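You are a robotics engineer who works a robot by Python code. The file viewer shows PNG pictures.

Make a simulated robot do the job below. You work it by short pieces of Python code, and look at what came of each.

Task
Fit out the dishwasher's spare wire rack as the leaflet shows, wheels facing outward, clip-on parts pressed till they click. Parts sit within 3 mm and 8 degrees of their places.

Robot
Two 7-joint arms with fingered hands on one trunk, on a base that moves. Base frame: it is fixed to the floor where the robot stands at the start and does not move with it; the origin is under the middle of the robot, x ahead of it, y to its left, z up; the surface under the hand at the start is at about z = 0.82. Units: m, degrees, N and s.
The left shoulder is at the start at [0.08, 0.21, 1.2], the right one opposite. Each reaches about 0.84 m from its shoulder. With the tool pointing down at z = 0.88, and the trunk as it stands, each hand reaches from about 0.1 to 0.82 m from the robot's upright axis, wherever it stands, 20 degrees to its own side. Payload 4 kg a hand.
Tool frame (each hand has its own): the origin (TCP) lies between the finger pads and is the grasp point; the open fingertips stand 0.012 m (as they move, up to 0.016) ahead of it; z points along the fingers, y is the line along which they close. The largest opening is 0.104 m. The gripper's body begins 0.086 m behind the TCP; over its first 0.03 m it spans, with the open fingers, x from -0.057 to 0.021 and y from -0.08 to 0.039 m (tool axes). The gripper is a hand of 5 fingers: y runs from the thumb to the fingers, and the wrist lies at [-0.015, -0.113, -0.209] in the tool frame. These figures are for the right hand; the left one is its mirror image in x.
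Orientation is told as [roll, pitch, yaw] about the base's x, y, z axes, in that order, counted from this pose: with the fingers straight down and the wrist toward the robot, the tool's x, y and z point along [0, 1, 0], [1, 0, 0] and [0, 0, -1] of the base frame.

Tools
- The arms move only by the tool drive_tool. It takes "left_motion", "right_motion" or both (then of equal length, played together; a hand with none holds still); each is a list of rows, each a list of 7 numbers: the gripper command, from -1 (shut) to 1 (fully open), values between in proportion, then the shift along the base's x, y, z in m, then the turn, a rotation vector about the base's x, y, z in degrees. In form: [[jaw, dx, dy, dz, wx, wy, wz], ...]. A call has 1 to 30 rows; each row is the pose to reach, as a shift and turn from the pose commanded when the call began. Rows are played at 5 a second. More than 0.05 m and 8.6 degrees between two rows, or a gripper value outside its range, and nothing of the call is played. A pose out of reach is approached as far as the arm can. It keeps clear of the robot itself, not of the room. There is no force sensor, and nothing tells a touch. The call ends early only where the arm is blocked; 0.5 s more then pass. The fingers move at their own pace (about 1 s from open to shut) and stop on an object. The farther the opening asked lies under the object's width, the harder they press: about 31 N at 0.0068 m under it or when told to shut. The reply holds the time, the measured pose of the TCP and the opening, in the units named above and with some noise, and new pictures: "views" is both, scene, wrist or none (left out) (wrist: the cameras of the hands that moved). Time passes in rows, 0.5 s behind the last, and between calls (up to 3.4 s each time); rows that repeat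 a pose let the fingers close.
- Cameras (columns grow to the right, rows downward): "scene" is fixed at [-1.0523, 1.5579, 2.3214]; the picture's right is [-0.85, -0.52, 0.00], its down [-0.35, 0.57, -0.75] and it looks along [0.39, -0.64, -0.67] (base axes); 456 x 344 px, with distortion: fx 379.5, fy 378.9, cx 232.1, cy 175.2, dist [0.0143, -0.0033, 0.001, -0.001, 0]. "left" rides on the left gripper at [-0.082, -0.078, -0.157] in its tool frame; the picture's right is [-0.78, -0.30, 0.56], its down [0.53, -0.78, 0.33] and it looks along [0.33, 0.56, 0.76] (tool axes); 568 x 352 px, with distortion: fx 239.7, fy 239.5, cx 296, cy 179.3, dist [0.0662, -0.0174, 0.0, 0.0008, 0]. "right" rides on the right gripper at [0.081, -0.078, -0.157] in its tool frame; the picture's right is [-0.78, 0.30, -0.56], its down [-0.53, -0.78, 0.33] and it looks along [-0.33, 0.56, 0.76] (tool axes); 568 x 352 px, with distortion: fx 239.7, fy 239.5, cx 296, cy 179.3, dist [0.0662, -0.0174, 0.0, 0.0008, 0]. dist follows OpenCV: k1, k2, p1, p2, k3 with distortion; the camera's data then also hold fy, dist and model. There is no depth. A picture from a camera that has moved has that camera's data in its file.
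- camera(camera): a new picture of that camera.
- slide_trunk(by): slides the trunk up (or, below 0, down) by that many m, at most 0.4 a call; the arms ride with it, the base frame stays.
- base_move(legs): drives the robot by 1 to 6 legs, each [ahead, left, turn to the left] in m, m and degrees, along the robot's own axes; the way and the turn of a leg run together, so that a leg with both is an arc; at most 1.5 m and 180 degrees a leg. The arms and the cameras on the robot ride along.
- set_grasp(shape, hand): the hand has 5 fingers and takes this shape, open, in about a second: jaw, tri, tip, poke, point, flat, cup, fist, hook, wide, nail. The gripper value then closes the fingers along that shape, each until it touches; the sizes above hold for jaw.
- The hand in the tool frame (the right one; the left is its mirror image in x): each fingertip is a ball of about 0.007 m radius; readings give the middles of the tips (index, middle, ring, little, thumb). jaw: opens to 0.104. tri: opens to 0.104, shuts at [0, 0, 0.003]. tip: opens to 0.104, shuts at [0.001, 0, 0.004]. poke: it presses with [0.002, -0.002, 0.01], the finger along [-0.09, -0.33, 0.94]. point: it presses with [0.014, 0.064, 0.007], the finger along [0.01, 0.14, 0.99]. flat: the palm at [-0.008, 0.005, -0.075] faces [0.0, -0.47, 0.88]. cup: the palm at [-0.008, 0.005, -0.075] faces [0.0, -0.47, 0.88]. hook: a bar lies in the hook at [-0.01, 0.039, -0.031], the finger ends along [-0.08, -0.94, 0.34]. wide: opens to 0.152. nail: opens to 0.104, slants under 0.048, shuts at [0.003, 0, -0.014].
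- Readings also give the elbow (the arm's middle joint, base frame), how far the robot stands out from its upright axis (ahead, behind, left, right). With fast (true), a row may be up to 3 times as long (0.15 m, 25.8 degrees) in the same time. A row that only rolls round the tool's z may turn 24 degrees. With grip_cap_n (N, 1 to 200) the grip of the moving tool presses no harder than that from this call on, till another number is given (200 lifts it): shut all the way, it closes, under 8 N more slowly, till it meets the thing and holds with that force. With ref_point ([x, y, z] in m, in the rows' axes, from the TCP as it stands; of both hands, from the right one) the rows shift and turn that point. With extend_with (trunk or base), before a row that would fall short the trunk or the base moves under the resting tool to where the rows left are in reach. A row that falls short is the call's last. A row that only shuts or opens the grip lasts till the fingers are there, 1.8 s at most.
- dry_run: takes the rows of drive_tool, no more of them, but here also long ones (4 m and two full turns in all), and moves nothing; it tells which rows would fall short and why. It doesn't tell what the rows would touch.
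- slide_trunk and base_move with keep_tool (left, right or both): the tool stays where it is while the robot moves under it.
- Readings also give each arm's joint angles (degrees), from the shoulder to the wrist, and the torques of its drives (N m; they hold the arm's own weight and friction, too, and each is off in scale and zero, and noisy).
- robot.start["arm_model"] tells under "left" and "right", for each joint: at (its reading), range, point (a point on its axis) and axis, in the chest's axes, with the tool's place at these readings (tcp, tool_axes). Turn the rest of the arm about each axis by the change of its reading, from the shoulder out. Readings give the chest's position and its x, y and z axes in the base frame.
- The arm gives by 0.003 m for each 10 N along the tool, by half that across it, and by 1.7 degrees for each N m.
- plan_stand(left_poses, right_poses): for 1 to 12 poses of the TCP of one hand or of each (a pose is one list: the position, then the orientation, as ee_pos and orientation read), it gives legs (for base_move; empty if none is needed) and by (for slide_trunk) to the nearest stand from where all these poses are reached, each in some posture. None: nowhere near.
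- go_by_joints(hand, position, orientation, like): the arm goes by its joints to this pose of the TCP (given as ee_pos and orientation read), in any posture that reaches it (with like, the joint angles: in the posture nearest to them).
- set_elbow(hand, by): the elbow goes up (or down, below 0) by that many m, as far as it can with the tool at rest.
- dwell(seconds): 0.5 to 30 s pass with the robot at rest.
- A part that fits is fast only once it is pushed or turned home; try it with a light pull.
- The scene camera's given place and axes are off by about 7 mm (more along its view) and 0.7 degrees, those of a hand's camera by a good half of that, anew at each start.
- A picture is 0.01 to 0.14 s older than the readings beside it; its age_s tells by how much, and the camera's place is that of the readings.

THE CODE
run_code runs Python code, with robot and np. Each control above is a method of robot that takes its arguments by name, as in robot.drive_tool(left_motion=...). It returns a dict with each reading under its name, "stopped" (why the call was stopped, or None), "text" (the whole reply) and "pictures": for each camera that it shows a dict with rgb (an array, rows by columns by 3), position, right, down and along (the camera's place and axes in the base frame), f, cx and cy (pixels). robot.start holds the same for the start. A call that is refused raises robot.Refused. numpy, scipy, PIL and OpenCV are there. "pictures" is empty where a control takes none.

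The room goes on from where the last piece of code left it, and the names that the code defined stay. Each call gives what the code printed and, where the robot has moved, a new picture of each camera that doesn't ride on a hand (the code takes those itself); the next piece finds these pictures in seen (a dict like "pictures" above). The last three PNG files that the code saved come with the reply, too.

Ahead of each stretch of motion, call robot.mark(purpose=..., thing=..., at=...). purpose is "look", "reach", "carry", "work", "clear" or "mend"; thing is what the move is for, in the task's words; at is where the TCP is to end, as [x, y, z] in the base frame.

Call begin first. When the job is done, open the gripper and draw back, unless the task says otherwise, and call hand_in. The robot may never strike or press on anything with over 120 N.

Request:
begin()

```text
The code runs in /workdir/runs/start0.
time_s: 0.0
left_ee_pos: [0.4819, 0.3367, 1.1581]
left_orientation: [0.0, 0.1, 0.1]
left_grip_width: 0.104
left_shape: jaw
left_fingertips: [[-0.0061, 0.0587, 0.0029], [0.0112, 0.0594, 0.0034], [0.0282, 0.0603, -0.0001], [0.0431, 0.0564, -0.0197], [0.0, -0.0593, 0.0013]]
left_joint angles: [51.8, 75.2, -30.1, 98.8, 56.0, -115.5, 16.1]
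left_joint torques: [-1.84, 14.37, 3.31, -0.16, -0.28, 0.67, 0.02]
left_elbow: [0.2486, 0.4419, 1.1097]
right_ee_pos: [0.5727, -0.1451, 1.1797]
right_orientation: [-0.1, 0.0, -0.1]
right_grip_width: 0.1033
right_shape: jaw
right_fingertips: [[0.0062, 0.0583, 0.0027], [-0.0107, 0.0592, 0.0037], [-0.0281, 0.0584, 0.0002], [-0.0432, 0.0569, -0.0185], [-0.0002, -0.0594, 0.0017]]
right_joint angles: [-23.8, 78.5, 22.7, 82.7, -32.4, -115.5, -14.5]
right_joint torques: [0.74, 15.82, -3.75, 1.76, 0.1, 0.53, 0.17]
right_elbow: [0.3401, -0.0876, 1.124]
trunk travel left (down, up): [-0.575, 0.265]
robot x, y, heading: [-0.0035, -0.004, 0.0]
stands out: [0.65, 0.27, 0.514, 0.294]
chest position: [0.0035, 0.001, 1.1993]
chest axes: [[1.0, 0.0, -0.0029], [0.0, 1.0, -0.0011], [0.0029, 0.0011, 1.0]]
at 0 s; pictures: scene
```

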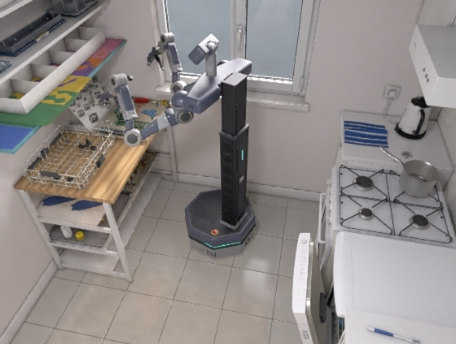

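```python
import numpy as np, cv2
from PIL import Image
print(robot.start.keys())
for c in ['scene','left','right']:
    r=robot.camera(camera=c)
    p=r['pictures'][c]
    print(c,{k:v for k,v in p.items() if k!='rgb'})
    im=Image.fromarray(p['rgb'])
    s=3 if c=='scene' else 2
    im.resize((im.width*s,im.height*s),Image.LANCZOS).save(f'{c}.png')
print(robot.start['arm_model'])
```

```text
dict_keys(['stopped', 'text', 'time_s', 'left_ee_pos', 'left_orientation', 'left_grip_width', 'left_shape', 'left_fingertips', 'left_joint angles', 'left_joint torques', 'left_elbow', 'right_ee_pos', 'right_orientation', 'right_grip_width', 'right_shape', 'right_fingertips', 'right_joint angles', 'right_joint torques', 'right_elbow', 'trunk travel left (down, up)', 'robot x, y, heading', 'stands out', 'chest position', 'chest axes', 'pictures', 'arm_model'])
scene {'position': array([-1.0523,  1.5579,  2.3214]), 'right': array([-0.8535, -0.5211,  0.    ]), 'down': array([-0.3471,  0.5686, -0.7458]), 'along': array([ 0.3886, -0.6365, -0.6662]), 'f': 379.5, 'cx': 232.1, 'cy': 175.2, 'fy': 378.9, 'dist': array([ 0.0143, -0.0033,  0.001 , -0.001 ,  0.    ]), 'model': 'radial', 'age_s': 0.067}
left {'position': array([0.4042, 0.2547, 1.3141]), 'right': array([-0.2964, -0.7765, -0.5561]), 'down': array([-0.777 ,  0.5347, -0.3323]), 'along': array([ 0.5554,  0.3336, -0.7618]), 'f': 239.7, 'cx': 296.0, 'cy': 179.3, 'fy': 239.5, 'dist': array([ 0.0662, -0.0174,  0.    ,  0.0008,  0.    ]), 'model': 'radial', 'age_s': 0.038}
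right {'position': array([ 0.4955, -0.0635,  1.3364]), 'right': array([ 0.2965, -0.7749,  0.5581]), 'down': array([-0.7776, -0.5351, -0.33  ]), 'along': array([ 0.5544, -0.3361, -0.7613]), 'f': 239.7, 'cx': 296.0, 'cy': 179.3, 'fy': 239.5, 'dist': array([ 0.0662, -0.0174,  0.    ,  0.0008,  0.    ]), 'model': 'radial', 'age_s': 0.016}
{'left': {'at': [51.8, 75.24, -30.07, 98.77, 56.03, -115.45, 16.12], 'range': [[-107.0, 107.0], [-66.0, 124.0], [-147.0, 147.0], [2.0, 147.0], [-164.0, 164.0], [-115.0, 115.0], [-172.0, 172.0]], 'point': [[0.0763, 0.2086, 0.0706], [0.0765, 0.2086, 0.0006], [0.1304, 0.2771, -0.0221], [0.2455, 0.4395, -0.0918], [0.2734, 0.4007, -0.0062], [0.3611, 0.3493, 0.1707], [0.4035, 0.3494, 0.1149]], 'axis': [[-0.0029, -0.0011, 1.0], [0.7859, -0.6184, 0.0016], [-0.5987, -0.7602, 0.2521], [0.6026, -0.6349, -0.4835], [-0.4302, 0.2519, -0.8669], [-0.2209, -0.9605, -0.1695], [-0.6055, -0.0012, 0.7958]], 'slides': [False, False, False, False, False, False, False], 'tcp': [0.4756, 0.3346, -0.0381], 'tool_axes': [[-0.0001, 1.0, 0.0015], [1.0, 0.0001, 0.0047], [0.0047, 0.0015, -1.0]]}, 'right': {'at': [-23.82, 78.46, 22.7, 82.65, -32.44, -115.53, -14.48], 'range': [[-107.0, 107.0], [-66.0, 124.0], [-147.0, 147.0], [2.0, 147.0], [-164.0, 164.0], [-115.0, 115.0], [-172.0, 172.0]], 'point': [[0.0763, -0.2114, 0.0701], [0.0765, -0.2114, 0.0001], [0.1572, -0.1757, -0.0176], [0.3391, -0.087, -0.0771], [0.3638, -0.1173, 0.0129], [0.4524, -0.1635, 0.1907], [0.4948, -0.1635, 0.135]], 'axis': [[0.0029, 0.0011, -1.0], [0.4039, -0.9148, 0.0002], [0.8969, 0.396, -0.1969], [0.3031, -0.8747, -0.3782], [0.4341, -0.2266, 0.8719], [-0.1993, -0.968, -0.1523], [0.6057, 0.0005, -0.7957]], 'slides': [False, False, False, False, False, False, False], 'tcp': [0.5668, -0.1484, -0.0179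], 'tool_axes': [[0.0003, 1.0, 0.0009], [1.0, -0.0003, 0.0048], [0.0048, 0.0009, -1.0]]}}
at 0 s; pictures: scene.png, left.png, right.png
```

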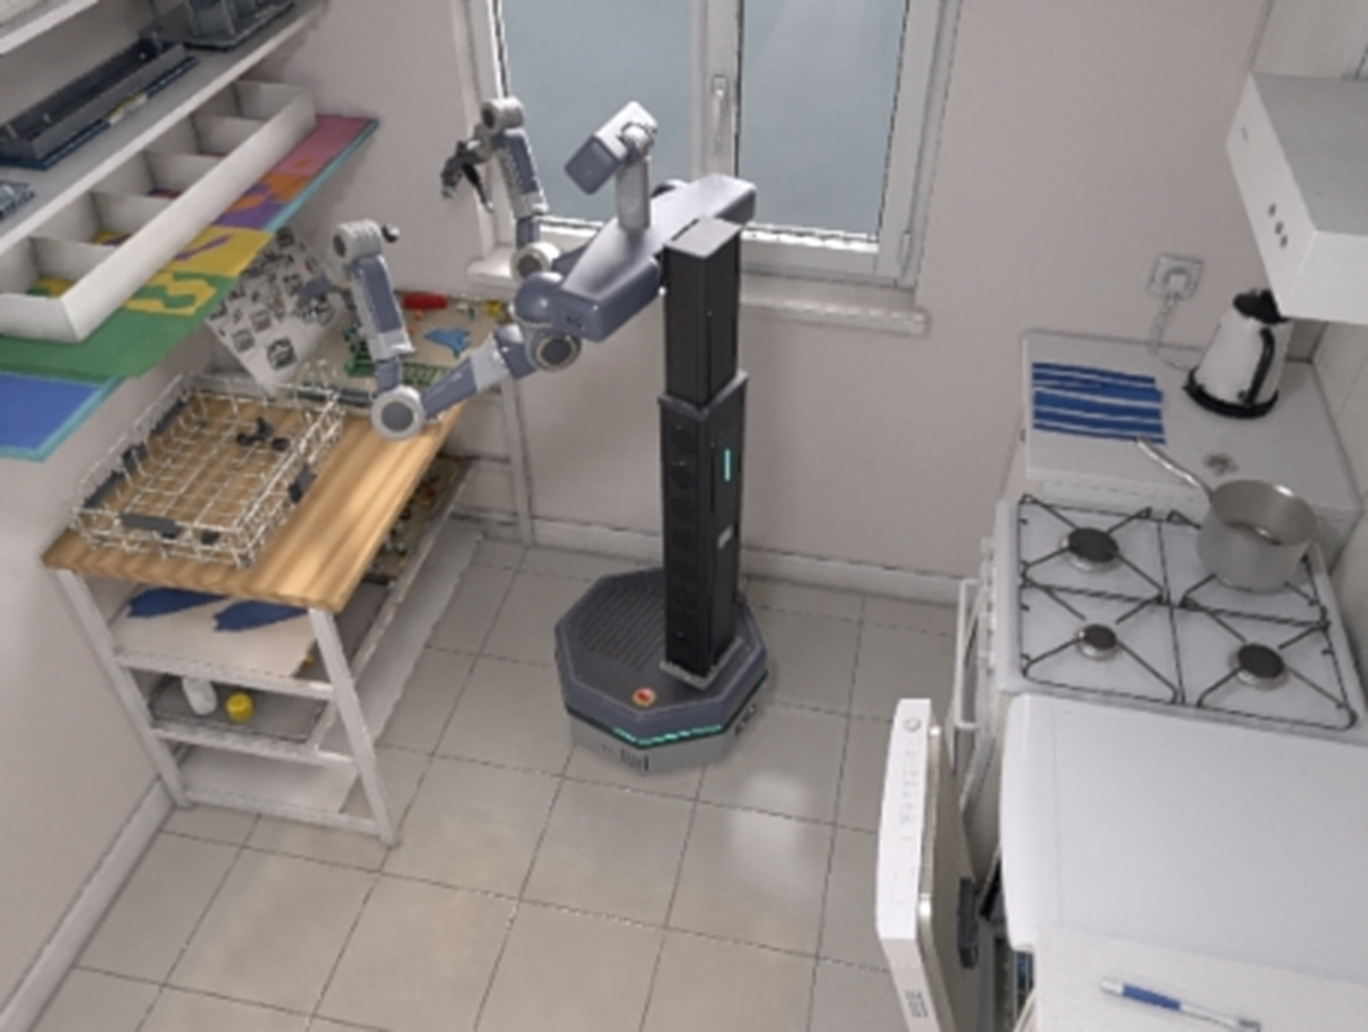

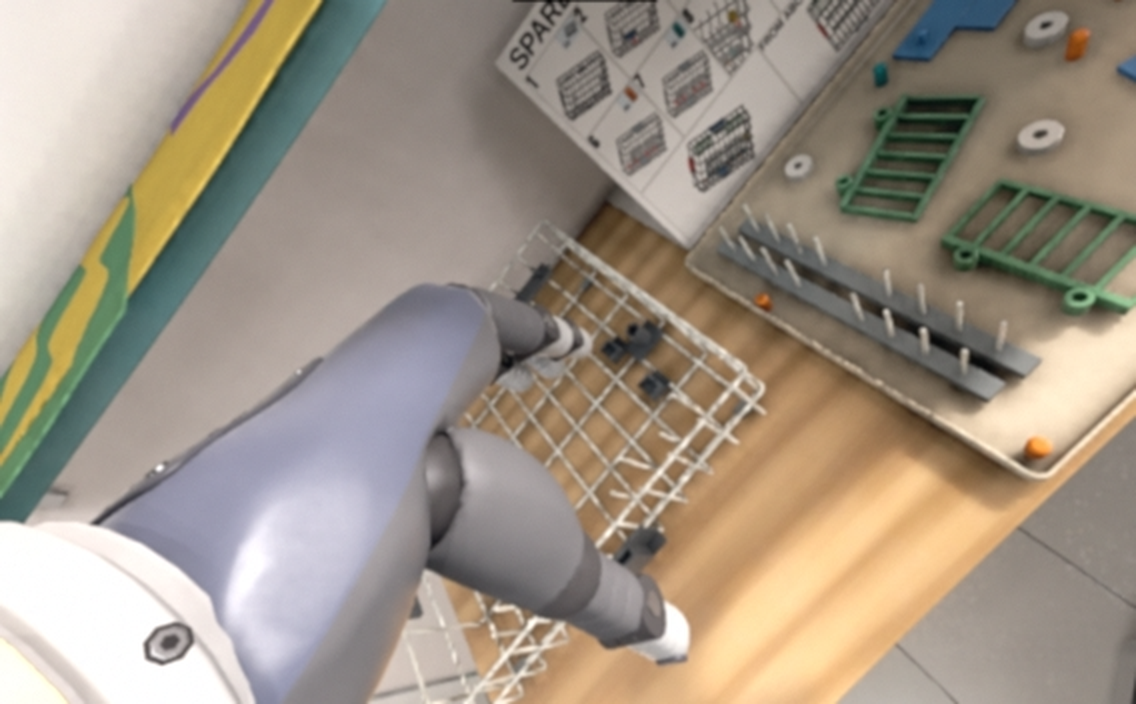

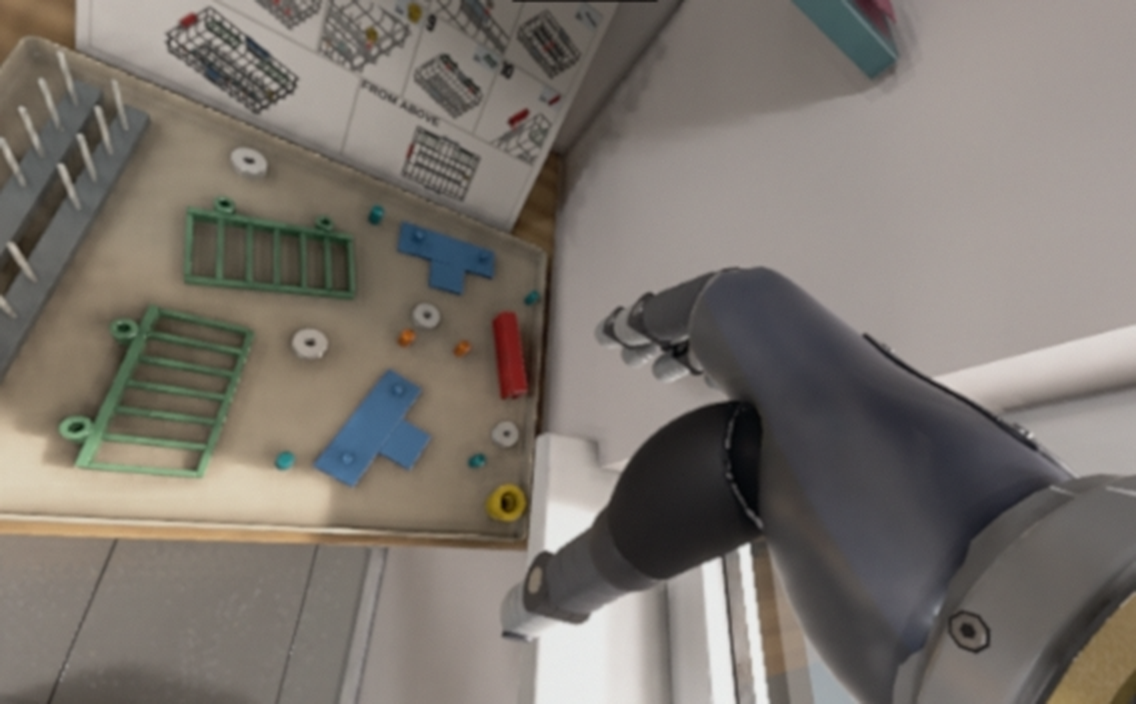

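```python
lib = r'''
import numpy as np, cv2, pickle
from PIL import Image, ImageDraw
from scipy.spatial.transform import Rotation as Rot
def K(p): return np.array([[p['f'],0,p['cx']],[0,p['fy'],p['cy']],[0,0,1.]])
def Rc(p):
    M=np.array([p['right'],p['down'],p['along']],float).T
    u,s,vt=np.linalg.svd(M); return u@vt
def ray(p,uv):
    uv=np.array(uv,float).reshape(-1,1,2)
    n=cv2.undistortPointsIter(uv,K(p),np.array(p['dist'],float),None,None,(3,50,1e-9)).reshape(-1,2)
    d=np.c_[n,np.ones(len(n))]@Rc(p).T
    d/=np.linalg.norm(d,axis=1)[:,None]
    return d if len(d)>1 else d[0]
def onz(p,uv,z):
    d=ray(p,uv); o=np.array(p['position'])
    return o+d*((z-o[2])/d[...,2])[...,None] if d.ndim>1 else o+d*(z-o[2])/d[2]
def onplane(p,uv,p0,n):
    d=ray(p,uv); o=np.array(p['position']); n=np.array(n,float)
    t=((np.array(p0)-o)@n)/(d@n)
    return o+d*t[...,None] if d.ndim>1 else o+d*t
def proj(p,X):
    X=np.array(X,float); sh=X.shape
    Xc=(X.reshape(-1,3)-np.array(p['position']))@Rc(p)
    x=Xc[:,0]/Xc[:,2]; y=Xc[:,1]/Xc[:,2]; k1,k2,p1,p2,k3=p['dist']
    r2=x*x+y*y; g=1+k1*r2+k2*r2*r2+k3*r2**3
    xd=x*g+2*p1*x*y+p2*(r2+2*x*x); yd=y*g+p1*(r2+2*y*y)+2*p2*x*y
    out=np.c_[p['f']*xd+p['cx'],p['fy']*yd+p['cy']]
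    out[(Xc[:,2]<=0)|(r2>3.5)]=-1e4
    return out.reshape(sh[:-1]+(2,))
def tri(obs):
    A=np.zeros((3,3));b=np.zeros(3)
    for p,uv in obs:
        d=ray(p,uv);M=np.eye(3)-np.outer(d,d);A+=M;b+=M@np.array(p['position'])
    X=np.linalg.solve(A,b)
    return X,[np.round(proj(p,X)-np.array(uv),1).tolist() for p,uv in obs]
def crop(p,box,s,name=None,grid=True,marks=None,step=None,gain=1.0):
    rgb=p['rgb'] if isinstance(p,dict) else p
    x0,y0,x1,y1=box
    M=np.array([[s,0,(-x0+0.5)*s-0.5],[0,s,(-y0+0.5)*s-0.5]])
    a=cv2.warpAffine(rgb.astype(np.float32),M,(int((x1-x0)*s),int((y1-y0)*s)),flags=cv2.INTER_CUBIC)
    im=Image.fromarray(np.clip(a*gain,0,255).astype(np.uint8)); d=ImageDraw.Draw(im)
    if grid:
        st=step or (10 if s>=5 else 20)
        for x in range(int(np.ceil(x0/st))*st,x1,st):
            X=(x-x0+0.5)*s; d.line([X,0,X,8],fill=(255,255,0)); d.text((X+2,8),str(x),fill=(255,255,0))
            for y in range(int(np.ceil(y0/st))*st,y1,st):
                Y=(y-y0+0.5)*s; d.line([X-1,Y,X+1,Y],fill=(255,0,255)); d.line([X,Y-1,X,Y+1],fill=(255,0,255))
        for y in range(int(np.ceil(y0/st))*st,y1,st):
            Y=(y-y0+0.5)*s; d.line([0,Y,8,Y],fill=(255,255,0)); d.text((10,Y-5),str(y),fill=(255,255,0))
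    if marks is not None:
        for m in np.array(marks).reshape(-1,2):
            X=(m[0]-x0+0.5)*s;Y=(m[1]-y0+0.5)*s; d.ellipse([X-2,Y-2,X+2,Y+2],outline=(255,0,0))
    if name: im.save(name)
    return im
def warp(p,o,ex,ey,w,h,res):
    # picture of plane: o top-left, ex right, ey down
    xs=(np.arange(int(w/res))+.5)*res; ys=(np.arange(int(h/res))+.5)*res
    X=np.array(o)[None,None]+xs[None,:,None]*np.array(ex)[None,None]+ys[:,None,None]*np.array(ey)[None,None]
    uv=proj(p,X).astype(np.float32)
    return np.clip(cv2.remap(p['rgb'].astype(np.float32),uv[...,0],uv[...,1],cv2.INTER_CUBIC),0,255).astype(np.uint8)
def topview(p,z,xr,yr,res,name=None,step=0.02,marks=None,gain=1.0):
    # up = +x, left = +y
    a=warp(p,[xr[1],yr[1],z],[0,-1,0],[-1,0,0],yr[1]-yr[0],xr[1]-xr[0],res)
    im=Image.fromarray(np.clip(a*gain,0,255).astype(np.uint8));d=ImageDraw.Draw(im)
    if step:
      for y in np.arange(np.ceil(yr[0]/step),np.floor(yr[1]/step)+1)*step:
        X=(yr[1]-y)/res; d.line([X,0,X,6],fill=(255,255,0)); d.text((X+2,6),'%.0f'%(y*1000),fill=(255,255,0))
        for x in np.arange(np.ceil(xr[0]/step),np.floor(xr[1]/step)+1)*step:
            Y=(xr[1]-x)/res; d.line([X-1,Y,X+1,Y],fill=(255,0,255)); d.line([X,Y-1,X,Y+1],fill=(255,0,255))
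      for x in np.arange(np.ceil(xr[0]/step),np.floor(xr[1]/step)+1)*step:
        Y=(xr[1]-x)/res; d.line([0,Y,6,Y],fill=(255,255,0)); d.text((8,Y-5),'%.0f'%(x*1000),fill=(255,255,0))
    if marks is not None:
        for m in marks:
            X=(yr[1]-m[1])/res;Y=(xr[1]-m[0])/res; d.ellipse([X-2,Y-2,X+2,Y+2],outline=(255,0,0))
    if name: im.save(name)
    return im
R0=np.array([[0,1,0],[1,0,0],[0,0,-1.]]).T
def ori2R(o): return Rot.from_euler('xyz',o,degrees=True).as_matrix()@R0
def R2ori(R): return Rot.from_matrix(R@R0.T).as_euler('xyz',degrees=True)
'''
open('lib.py','w').write(lib); exec(lib)
PIC={}
def shot(cam,name,n=6):
    ps=[robot.camera(camera=cam) for i in range(n)]
    pp=[r['pictures'][cam] for r in ps]
    p=dict(pp[-1])
    p['rgb']=np.mean([q['rgb'].astype(np.float32) for q in pp],0)
    for k in ['position','right','down','along']: p[k]=np.mean([q[k] for q in pp],0)
    p['cam']=cam
    for k in ['left_ee_pos','left_orientation','right_ee_pos','right_orientation']:
        if k in ps[-1]: p[k]=np.mean([r[k] for r in ps],0)
    PIC[name]=p
    return p
S0=shot('scene','S0',10);L0=shot('left','L0',10);Rr0=shot('right','R0',10)
r=robot.camera(camera='left');print(r.keys(), r['text'])
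crop(S0,(0,40,180,220),7,'a.png');crop(L0,(230,0,470,140),6,'b.png',grid=False);crop(Rr0,(30,0,330,130),5,'c.png',grid=False)
```

```text
dict_keys(['stopped', 'text', 'taken', 'pictures']) taken
at 0 s; pictures: a.png, b.png, c.png
```

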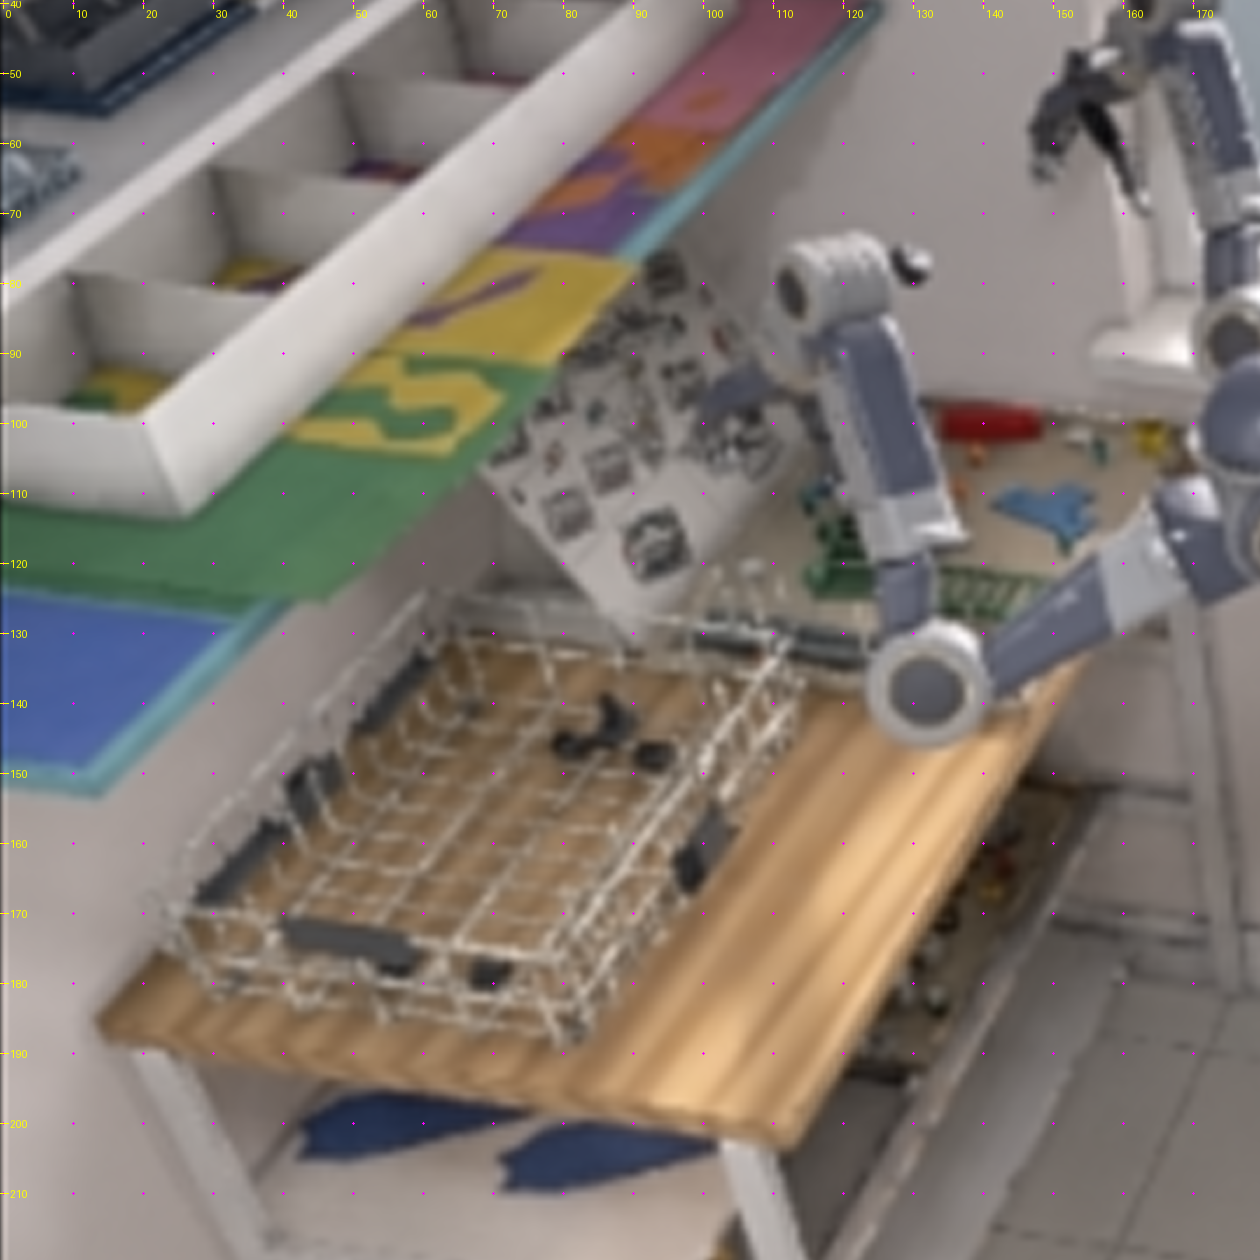

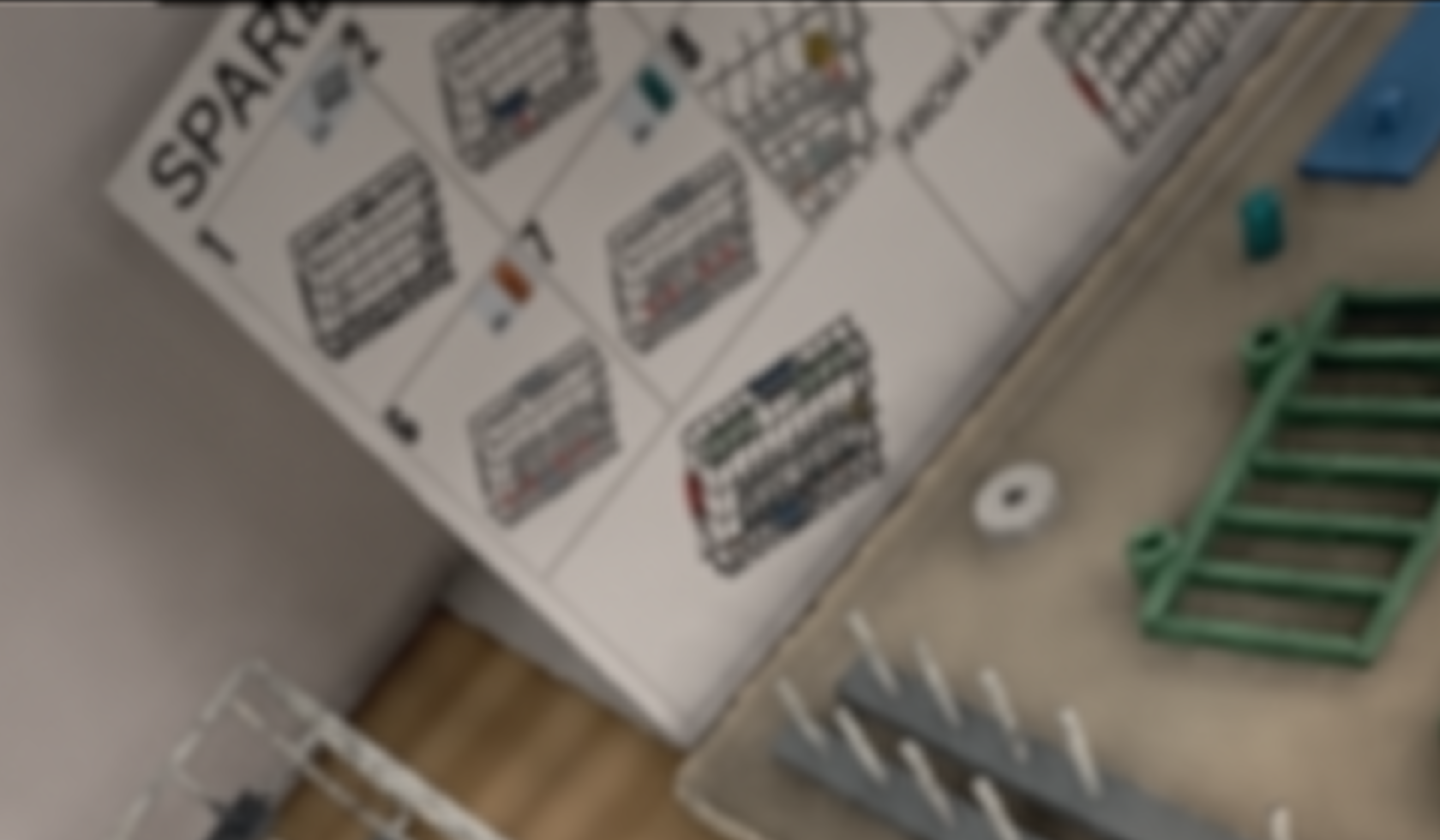

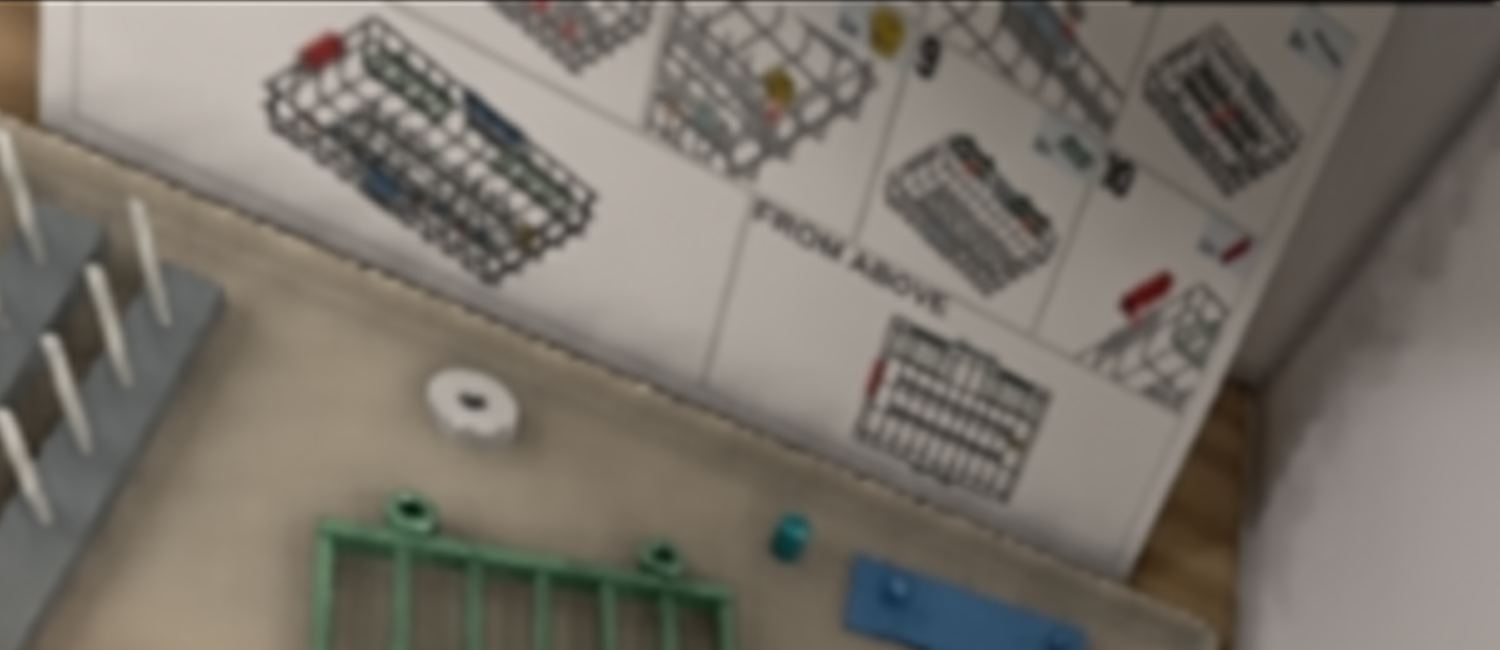

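```python
crop(L0,(330,0,568,250),5,'a.png');crop(Rr0,(0,0,290,290),4.5,'b.png')
print('leaflet BL',tri([(L0,(343.5,124)),(Rr0,(38,23)),(S0,(90,131))]))
print('wheel',tri([(L0,(398.7,82.5)),(Rr0,(124,80))]))
print('wheel2',tri([(L0,(520,67)),(Rr0,(154.5,171))]))
print('teal',tri([(L0,(440,37)),(Rr0,(187.5,107))]))
print('leaflet TL',tri([(L0,(247.5,31.5)),(S0,(66,104))]))
for uv in [(13,185),(112,202),(155,133)]: print('table',onz(S0,uv,0.82))
print(onz(Rr0,(283,77),0.82),onz(Rr0,(263,273),0.82),onz(Rr0,(256,115),0.82),onz(Rr0,(10,268),0.82))
print('shelf corner',tri([(Rr0,(436,40)),(S0,(125,41))]))
```

```text
leaflet BL (array([0.81236608, 0.28240584, 0.85457989]), [[-0.9, -6.3], [-5.4, -5.8], [1.8, 2.2]])
wheel (array([0.81934027, 0.14141204, 0.83294559]), [[-0.9, -0.8], [-0.4, 1.3]])
wheel2 (array([ 0.68392214, -0.0030831 ,  0.83432749]), [[-1.6, -0.9], [-0.5, 1.4]])
teal (array([0.85220166, 0.02806933, 0.83461092]), [[-0.8, -0.7], [-0.3, 1.0]])
leaflet TL (array([0.90425225, 0.3353757 , 1.09055957]), [[4.0, 8.2], [-0.8, -2.3]])
table [0.85329856 0.84989311 0.82      ]
table [0.271197   0.65554354 0.82      ]
table [0.49361794 0.02838084 0.82      ]
[ 1.18215968 -0.11771664  0.82      ] [ 0.60940483 -0.29765292  0.82      ] [ 0.97606498 -0.10714876  0.82      ] [0.47728326 0.0571074  0.82      ]
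shelf corner (array([ 0.91423257, -0.24227412,  1.25481931]), [[12.8, -3.3], [-0.5, 2.2]])
at 0 s; pictures: a.png, b.png
```

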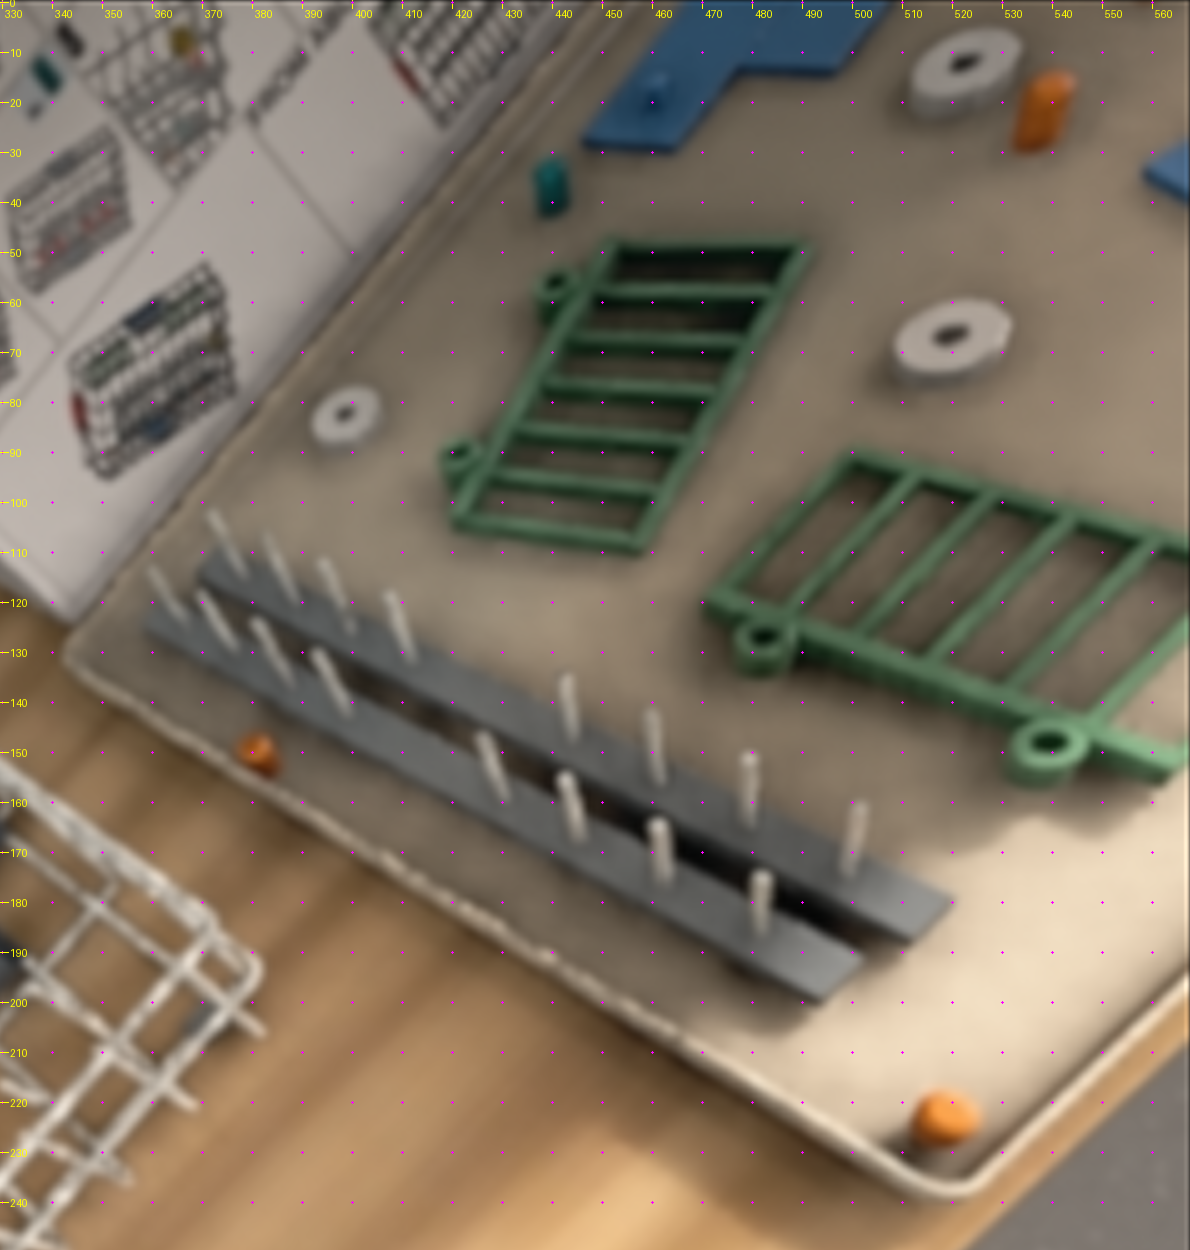

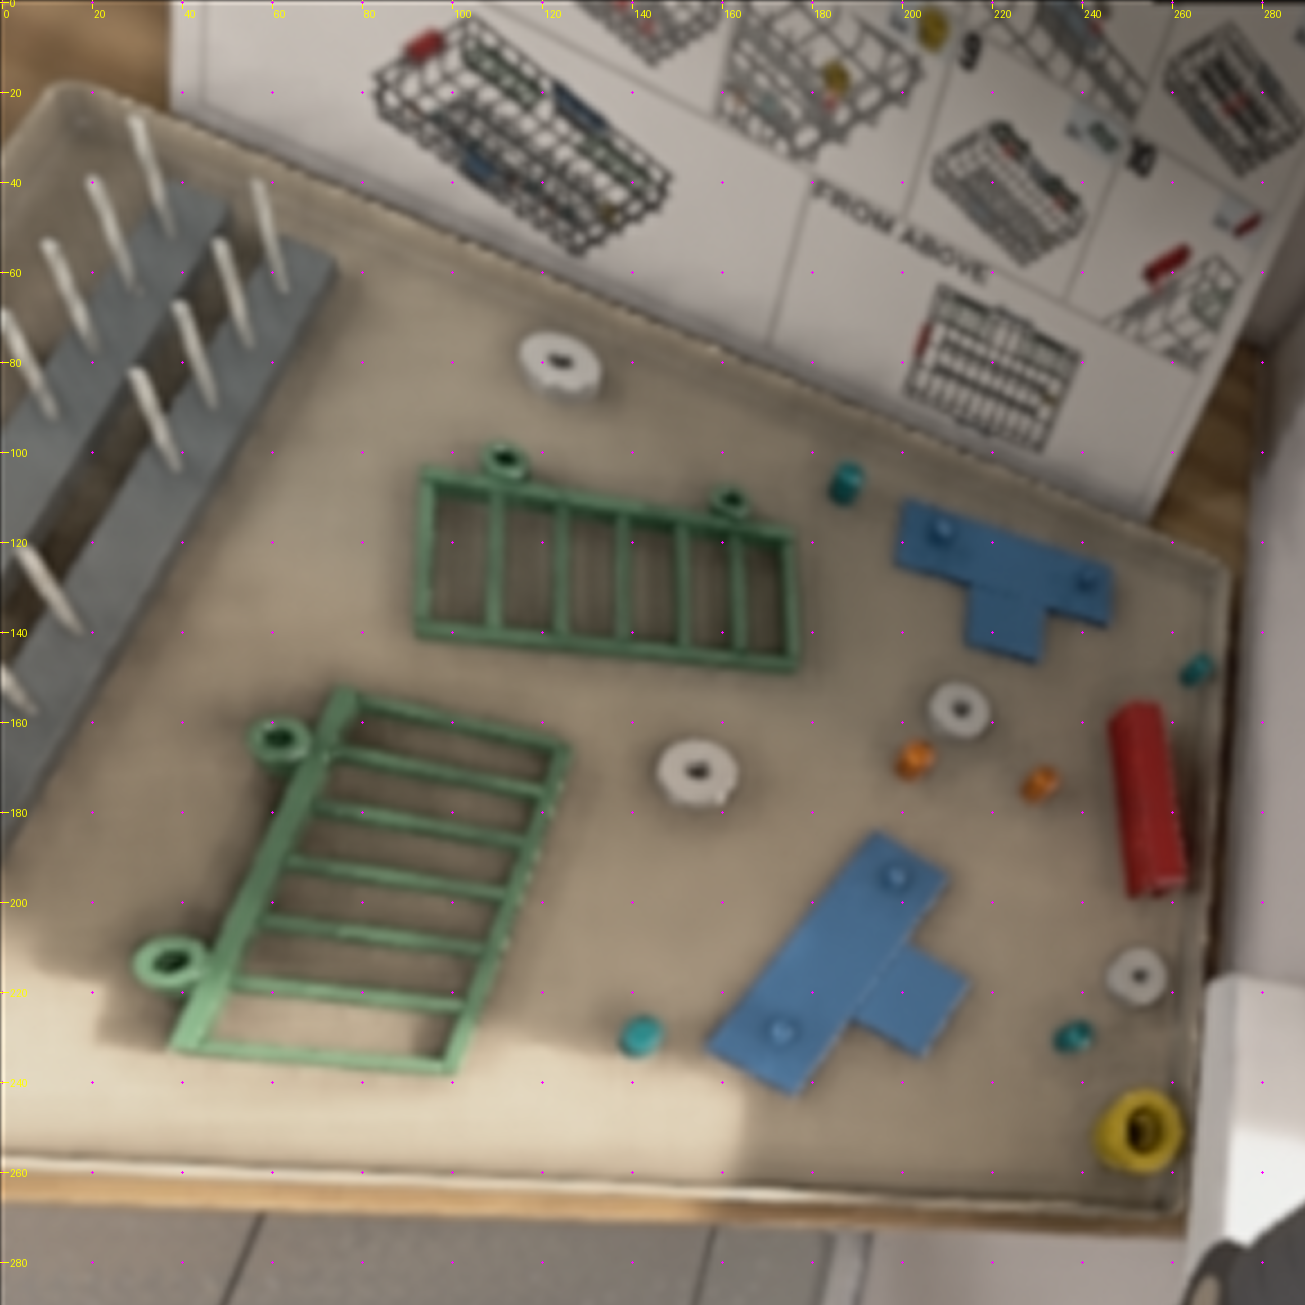

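```python
a=topview(L0,0.83,(0.25,1.2),(-0.35,0.9),0.001,step=0.05);a.save('a.png')
topview(Rr0,0.83,(0.25,1.2),(-0.35,0.9),0.001,'b.png',step=0.05)
topview(S0,0.83,(0.25,1.2),(-0.35,0.9),0.001,'c.png',step=0.05)
```

```text
at 0 s; pictures: a.png, b.png, c.png
```

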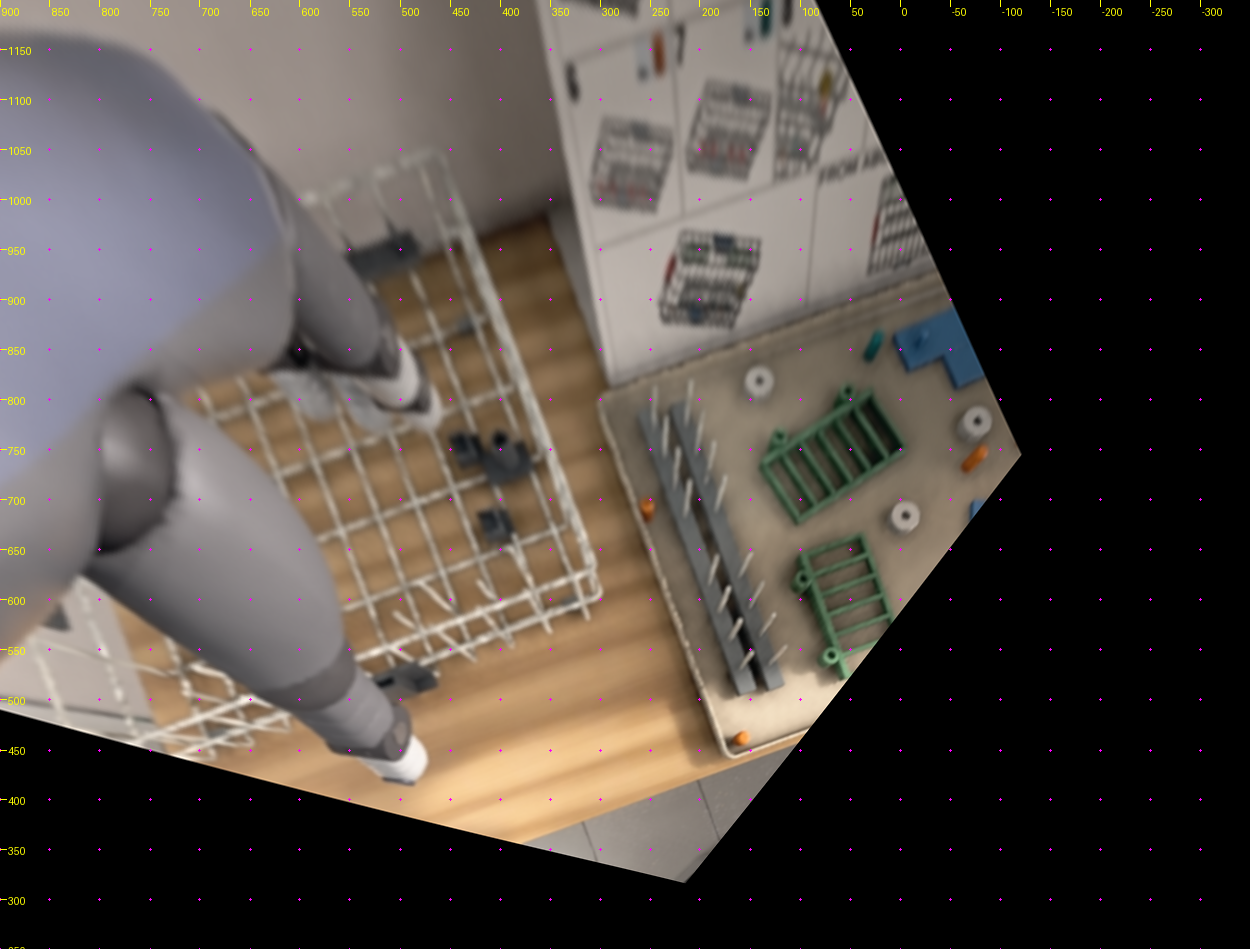

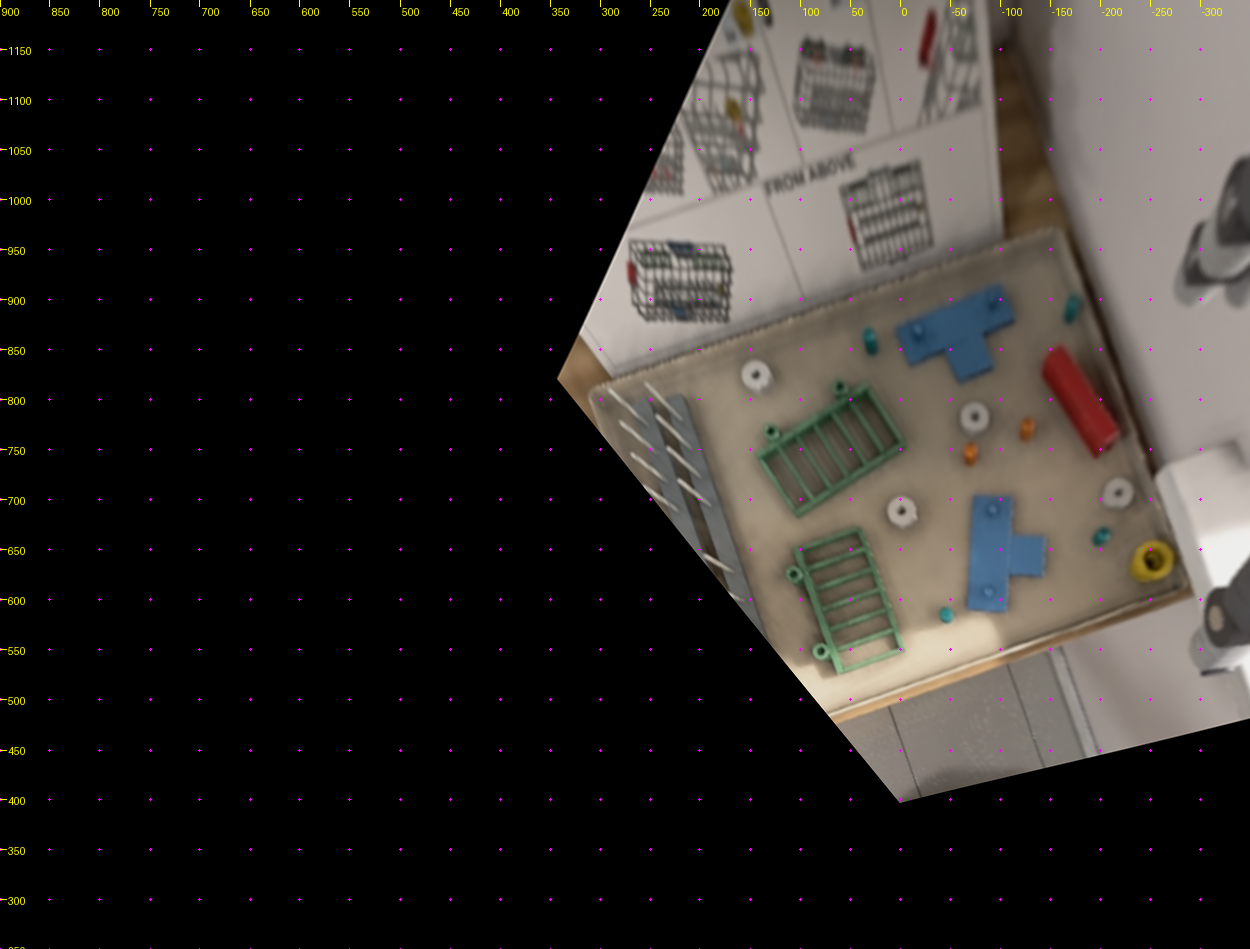

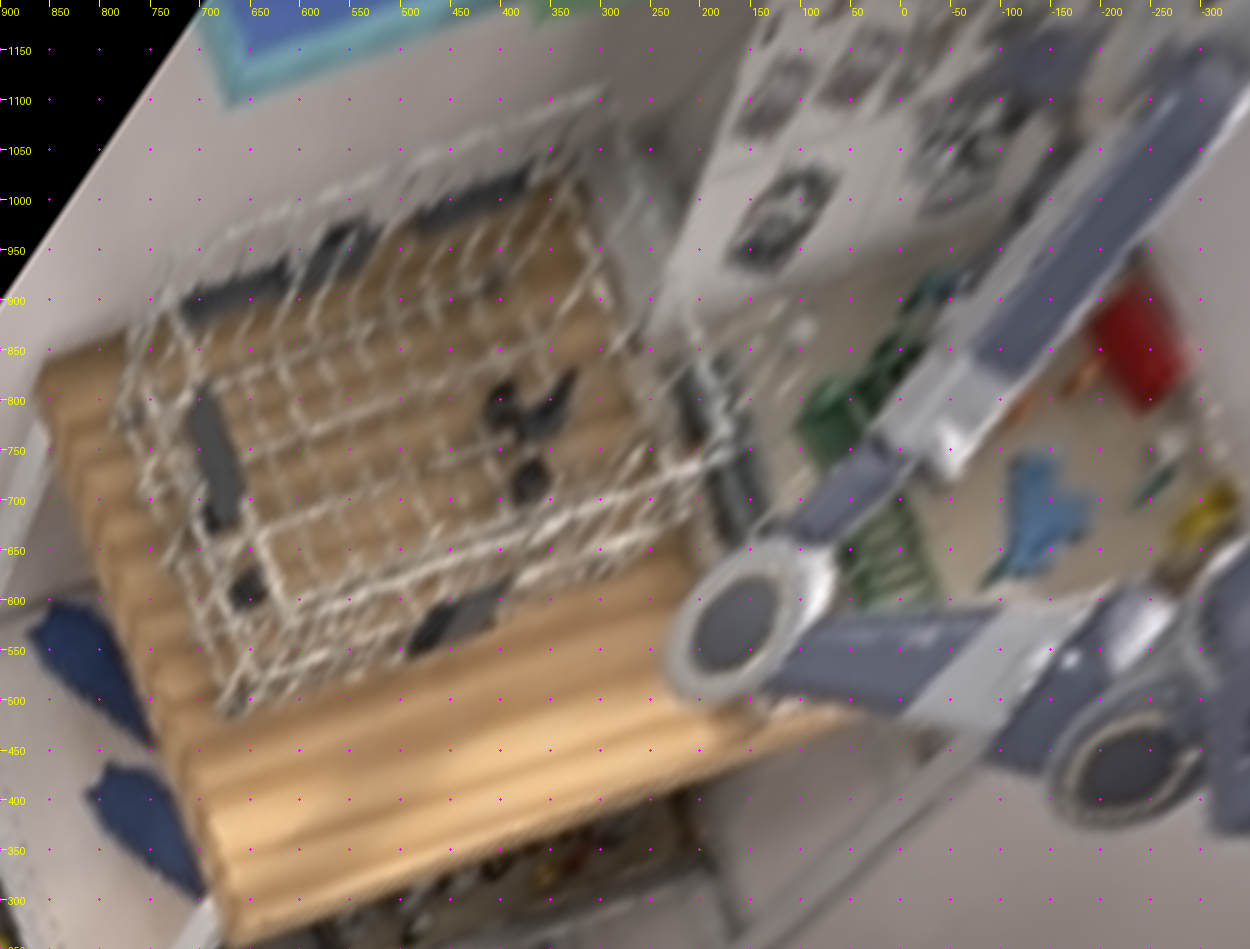

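```python
TH=np.radians(19.5); U=np.array([np.cos(TH),np.sin(TH),0]); V=np.array([-np.sin(TH),np.cos(TH),0]); Z=np.array([0,0,1.])
T=np.c_[U,V,Z]
def uz(p,uv):
    d=ray(p,uv)@T;o=np.array(p['position'])@T
    return o[[0,2]].round(3),round(d[2]/d[0],4)
for n,p,uvs in [('L teal low',L0,[(192,0),(110,128),(28,250)]),('L mat low',L0,[(162,0),(64,160),(0,248)]),('L mat/white',L0,[(124,0),(65,95),(0,190)]),('S teal',S0,[(13,153.5),(90,76.5),(125,42)]),('S mat',S0,[(46,125.5),(91,77.5)]),('R',Rr0,[(436,40),(448,30),(398,0),(413,0)])]:
    print(n,[uz(p,uv) for uv in uvs])
crop(L0,(0,0,280,280),4,'a.png');crop(Rr0,(330,0,568,150),5,'b.png');crop(S0,(0,0,180,160),7,'c.png')
```

```text
L teal low [(array([0.466, 1.314]), np.float64(-0.2292)), (array([0.466, 1.314]), np.float64(-0.2379)), (array([0.466, 1.314]), np.float64(-0.2509))]
L mat low [(array([0.466, 1.314]), np.float64(-0.1693)), (array([0.466, 1.314]), np.float64(-0.1864)), (array([0.466, 1.314]), np.float64(-0.1812))]
L mat/white [(array([0.466, 1.314]), np.float64(-0.1019)), (array([0.466, 1.314]), np.float64(-0.1042)), (array([0.466, 1.314]), np.float64(-0.1007))]
S teal [(array([-0.472,  2.321]), np.float64(-0.862)), (array([-0.472,  2.321]), np.float64(-0.8516)), (array([-0.472,  2.321]), np.float64(-0.8476))]
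S mat [(array([-0.472,  2.321]), np.float64(-0.8755)), (array([-0.472,  2.321]), np.float64(-0.8597))]
R [(array([0.446, 1.336]), np.float64(-0.2801)), (array([0.446, 1.336]), np.float64(-0.2306)), (array([0.446, 1.336]), np.float64(-0.2739)), (array([0.446, 1.336]), np.float64(-0.2436))]
at 0 s; pictures: a.png, b.png, c.png
```

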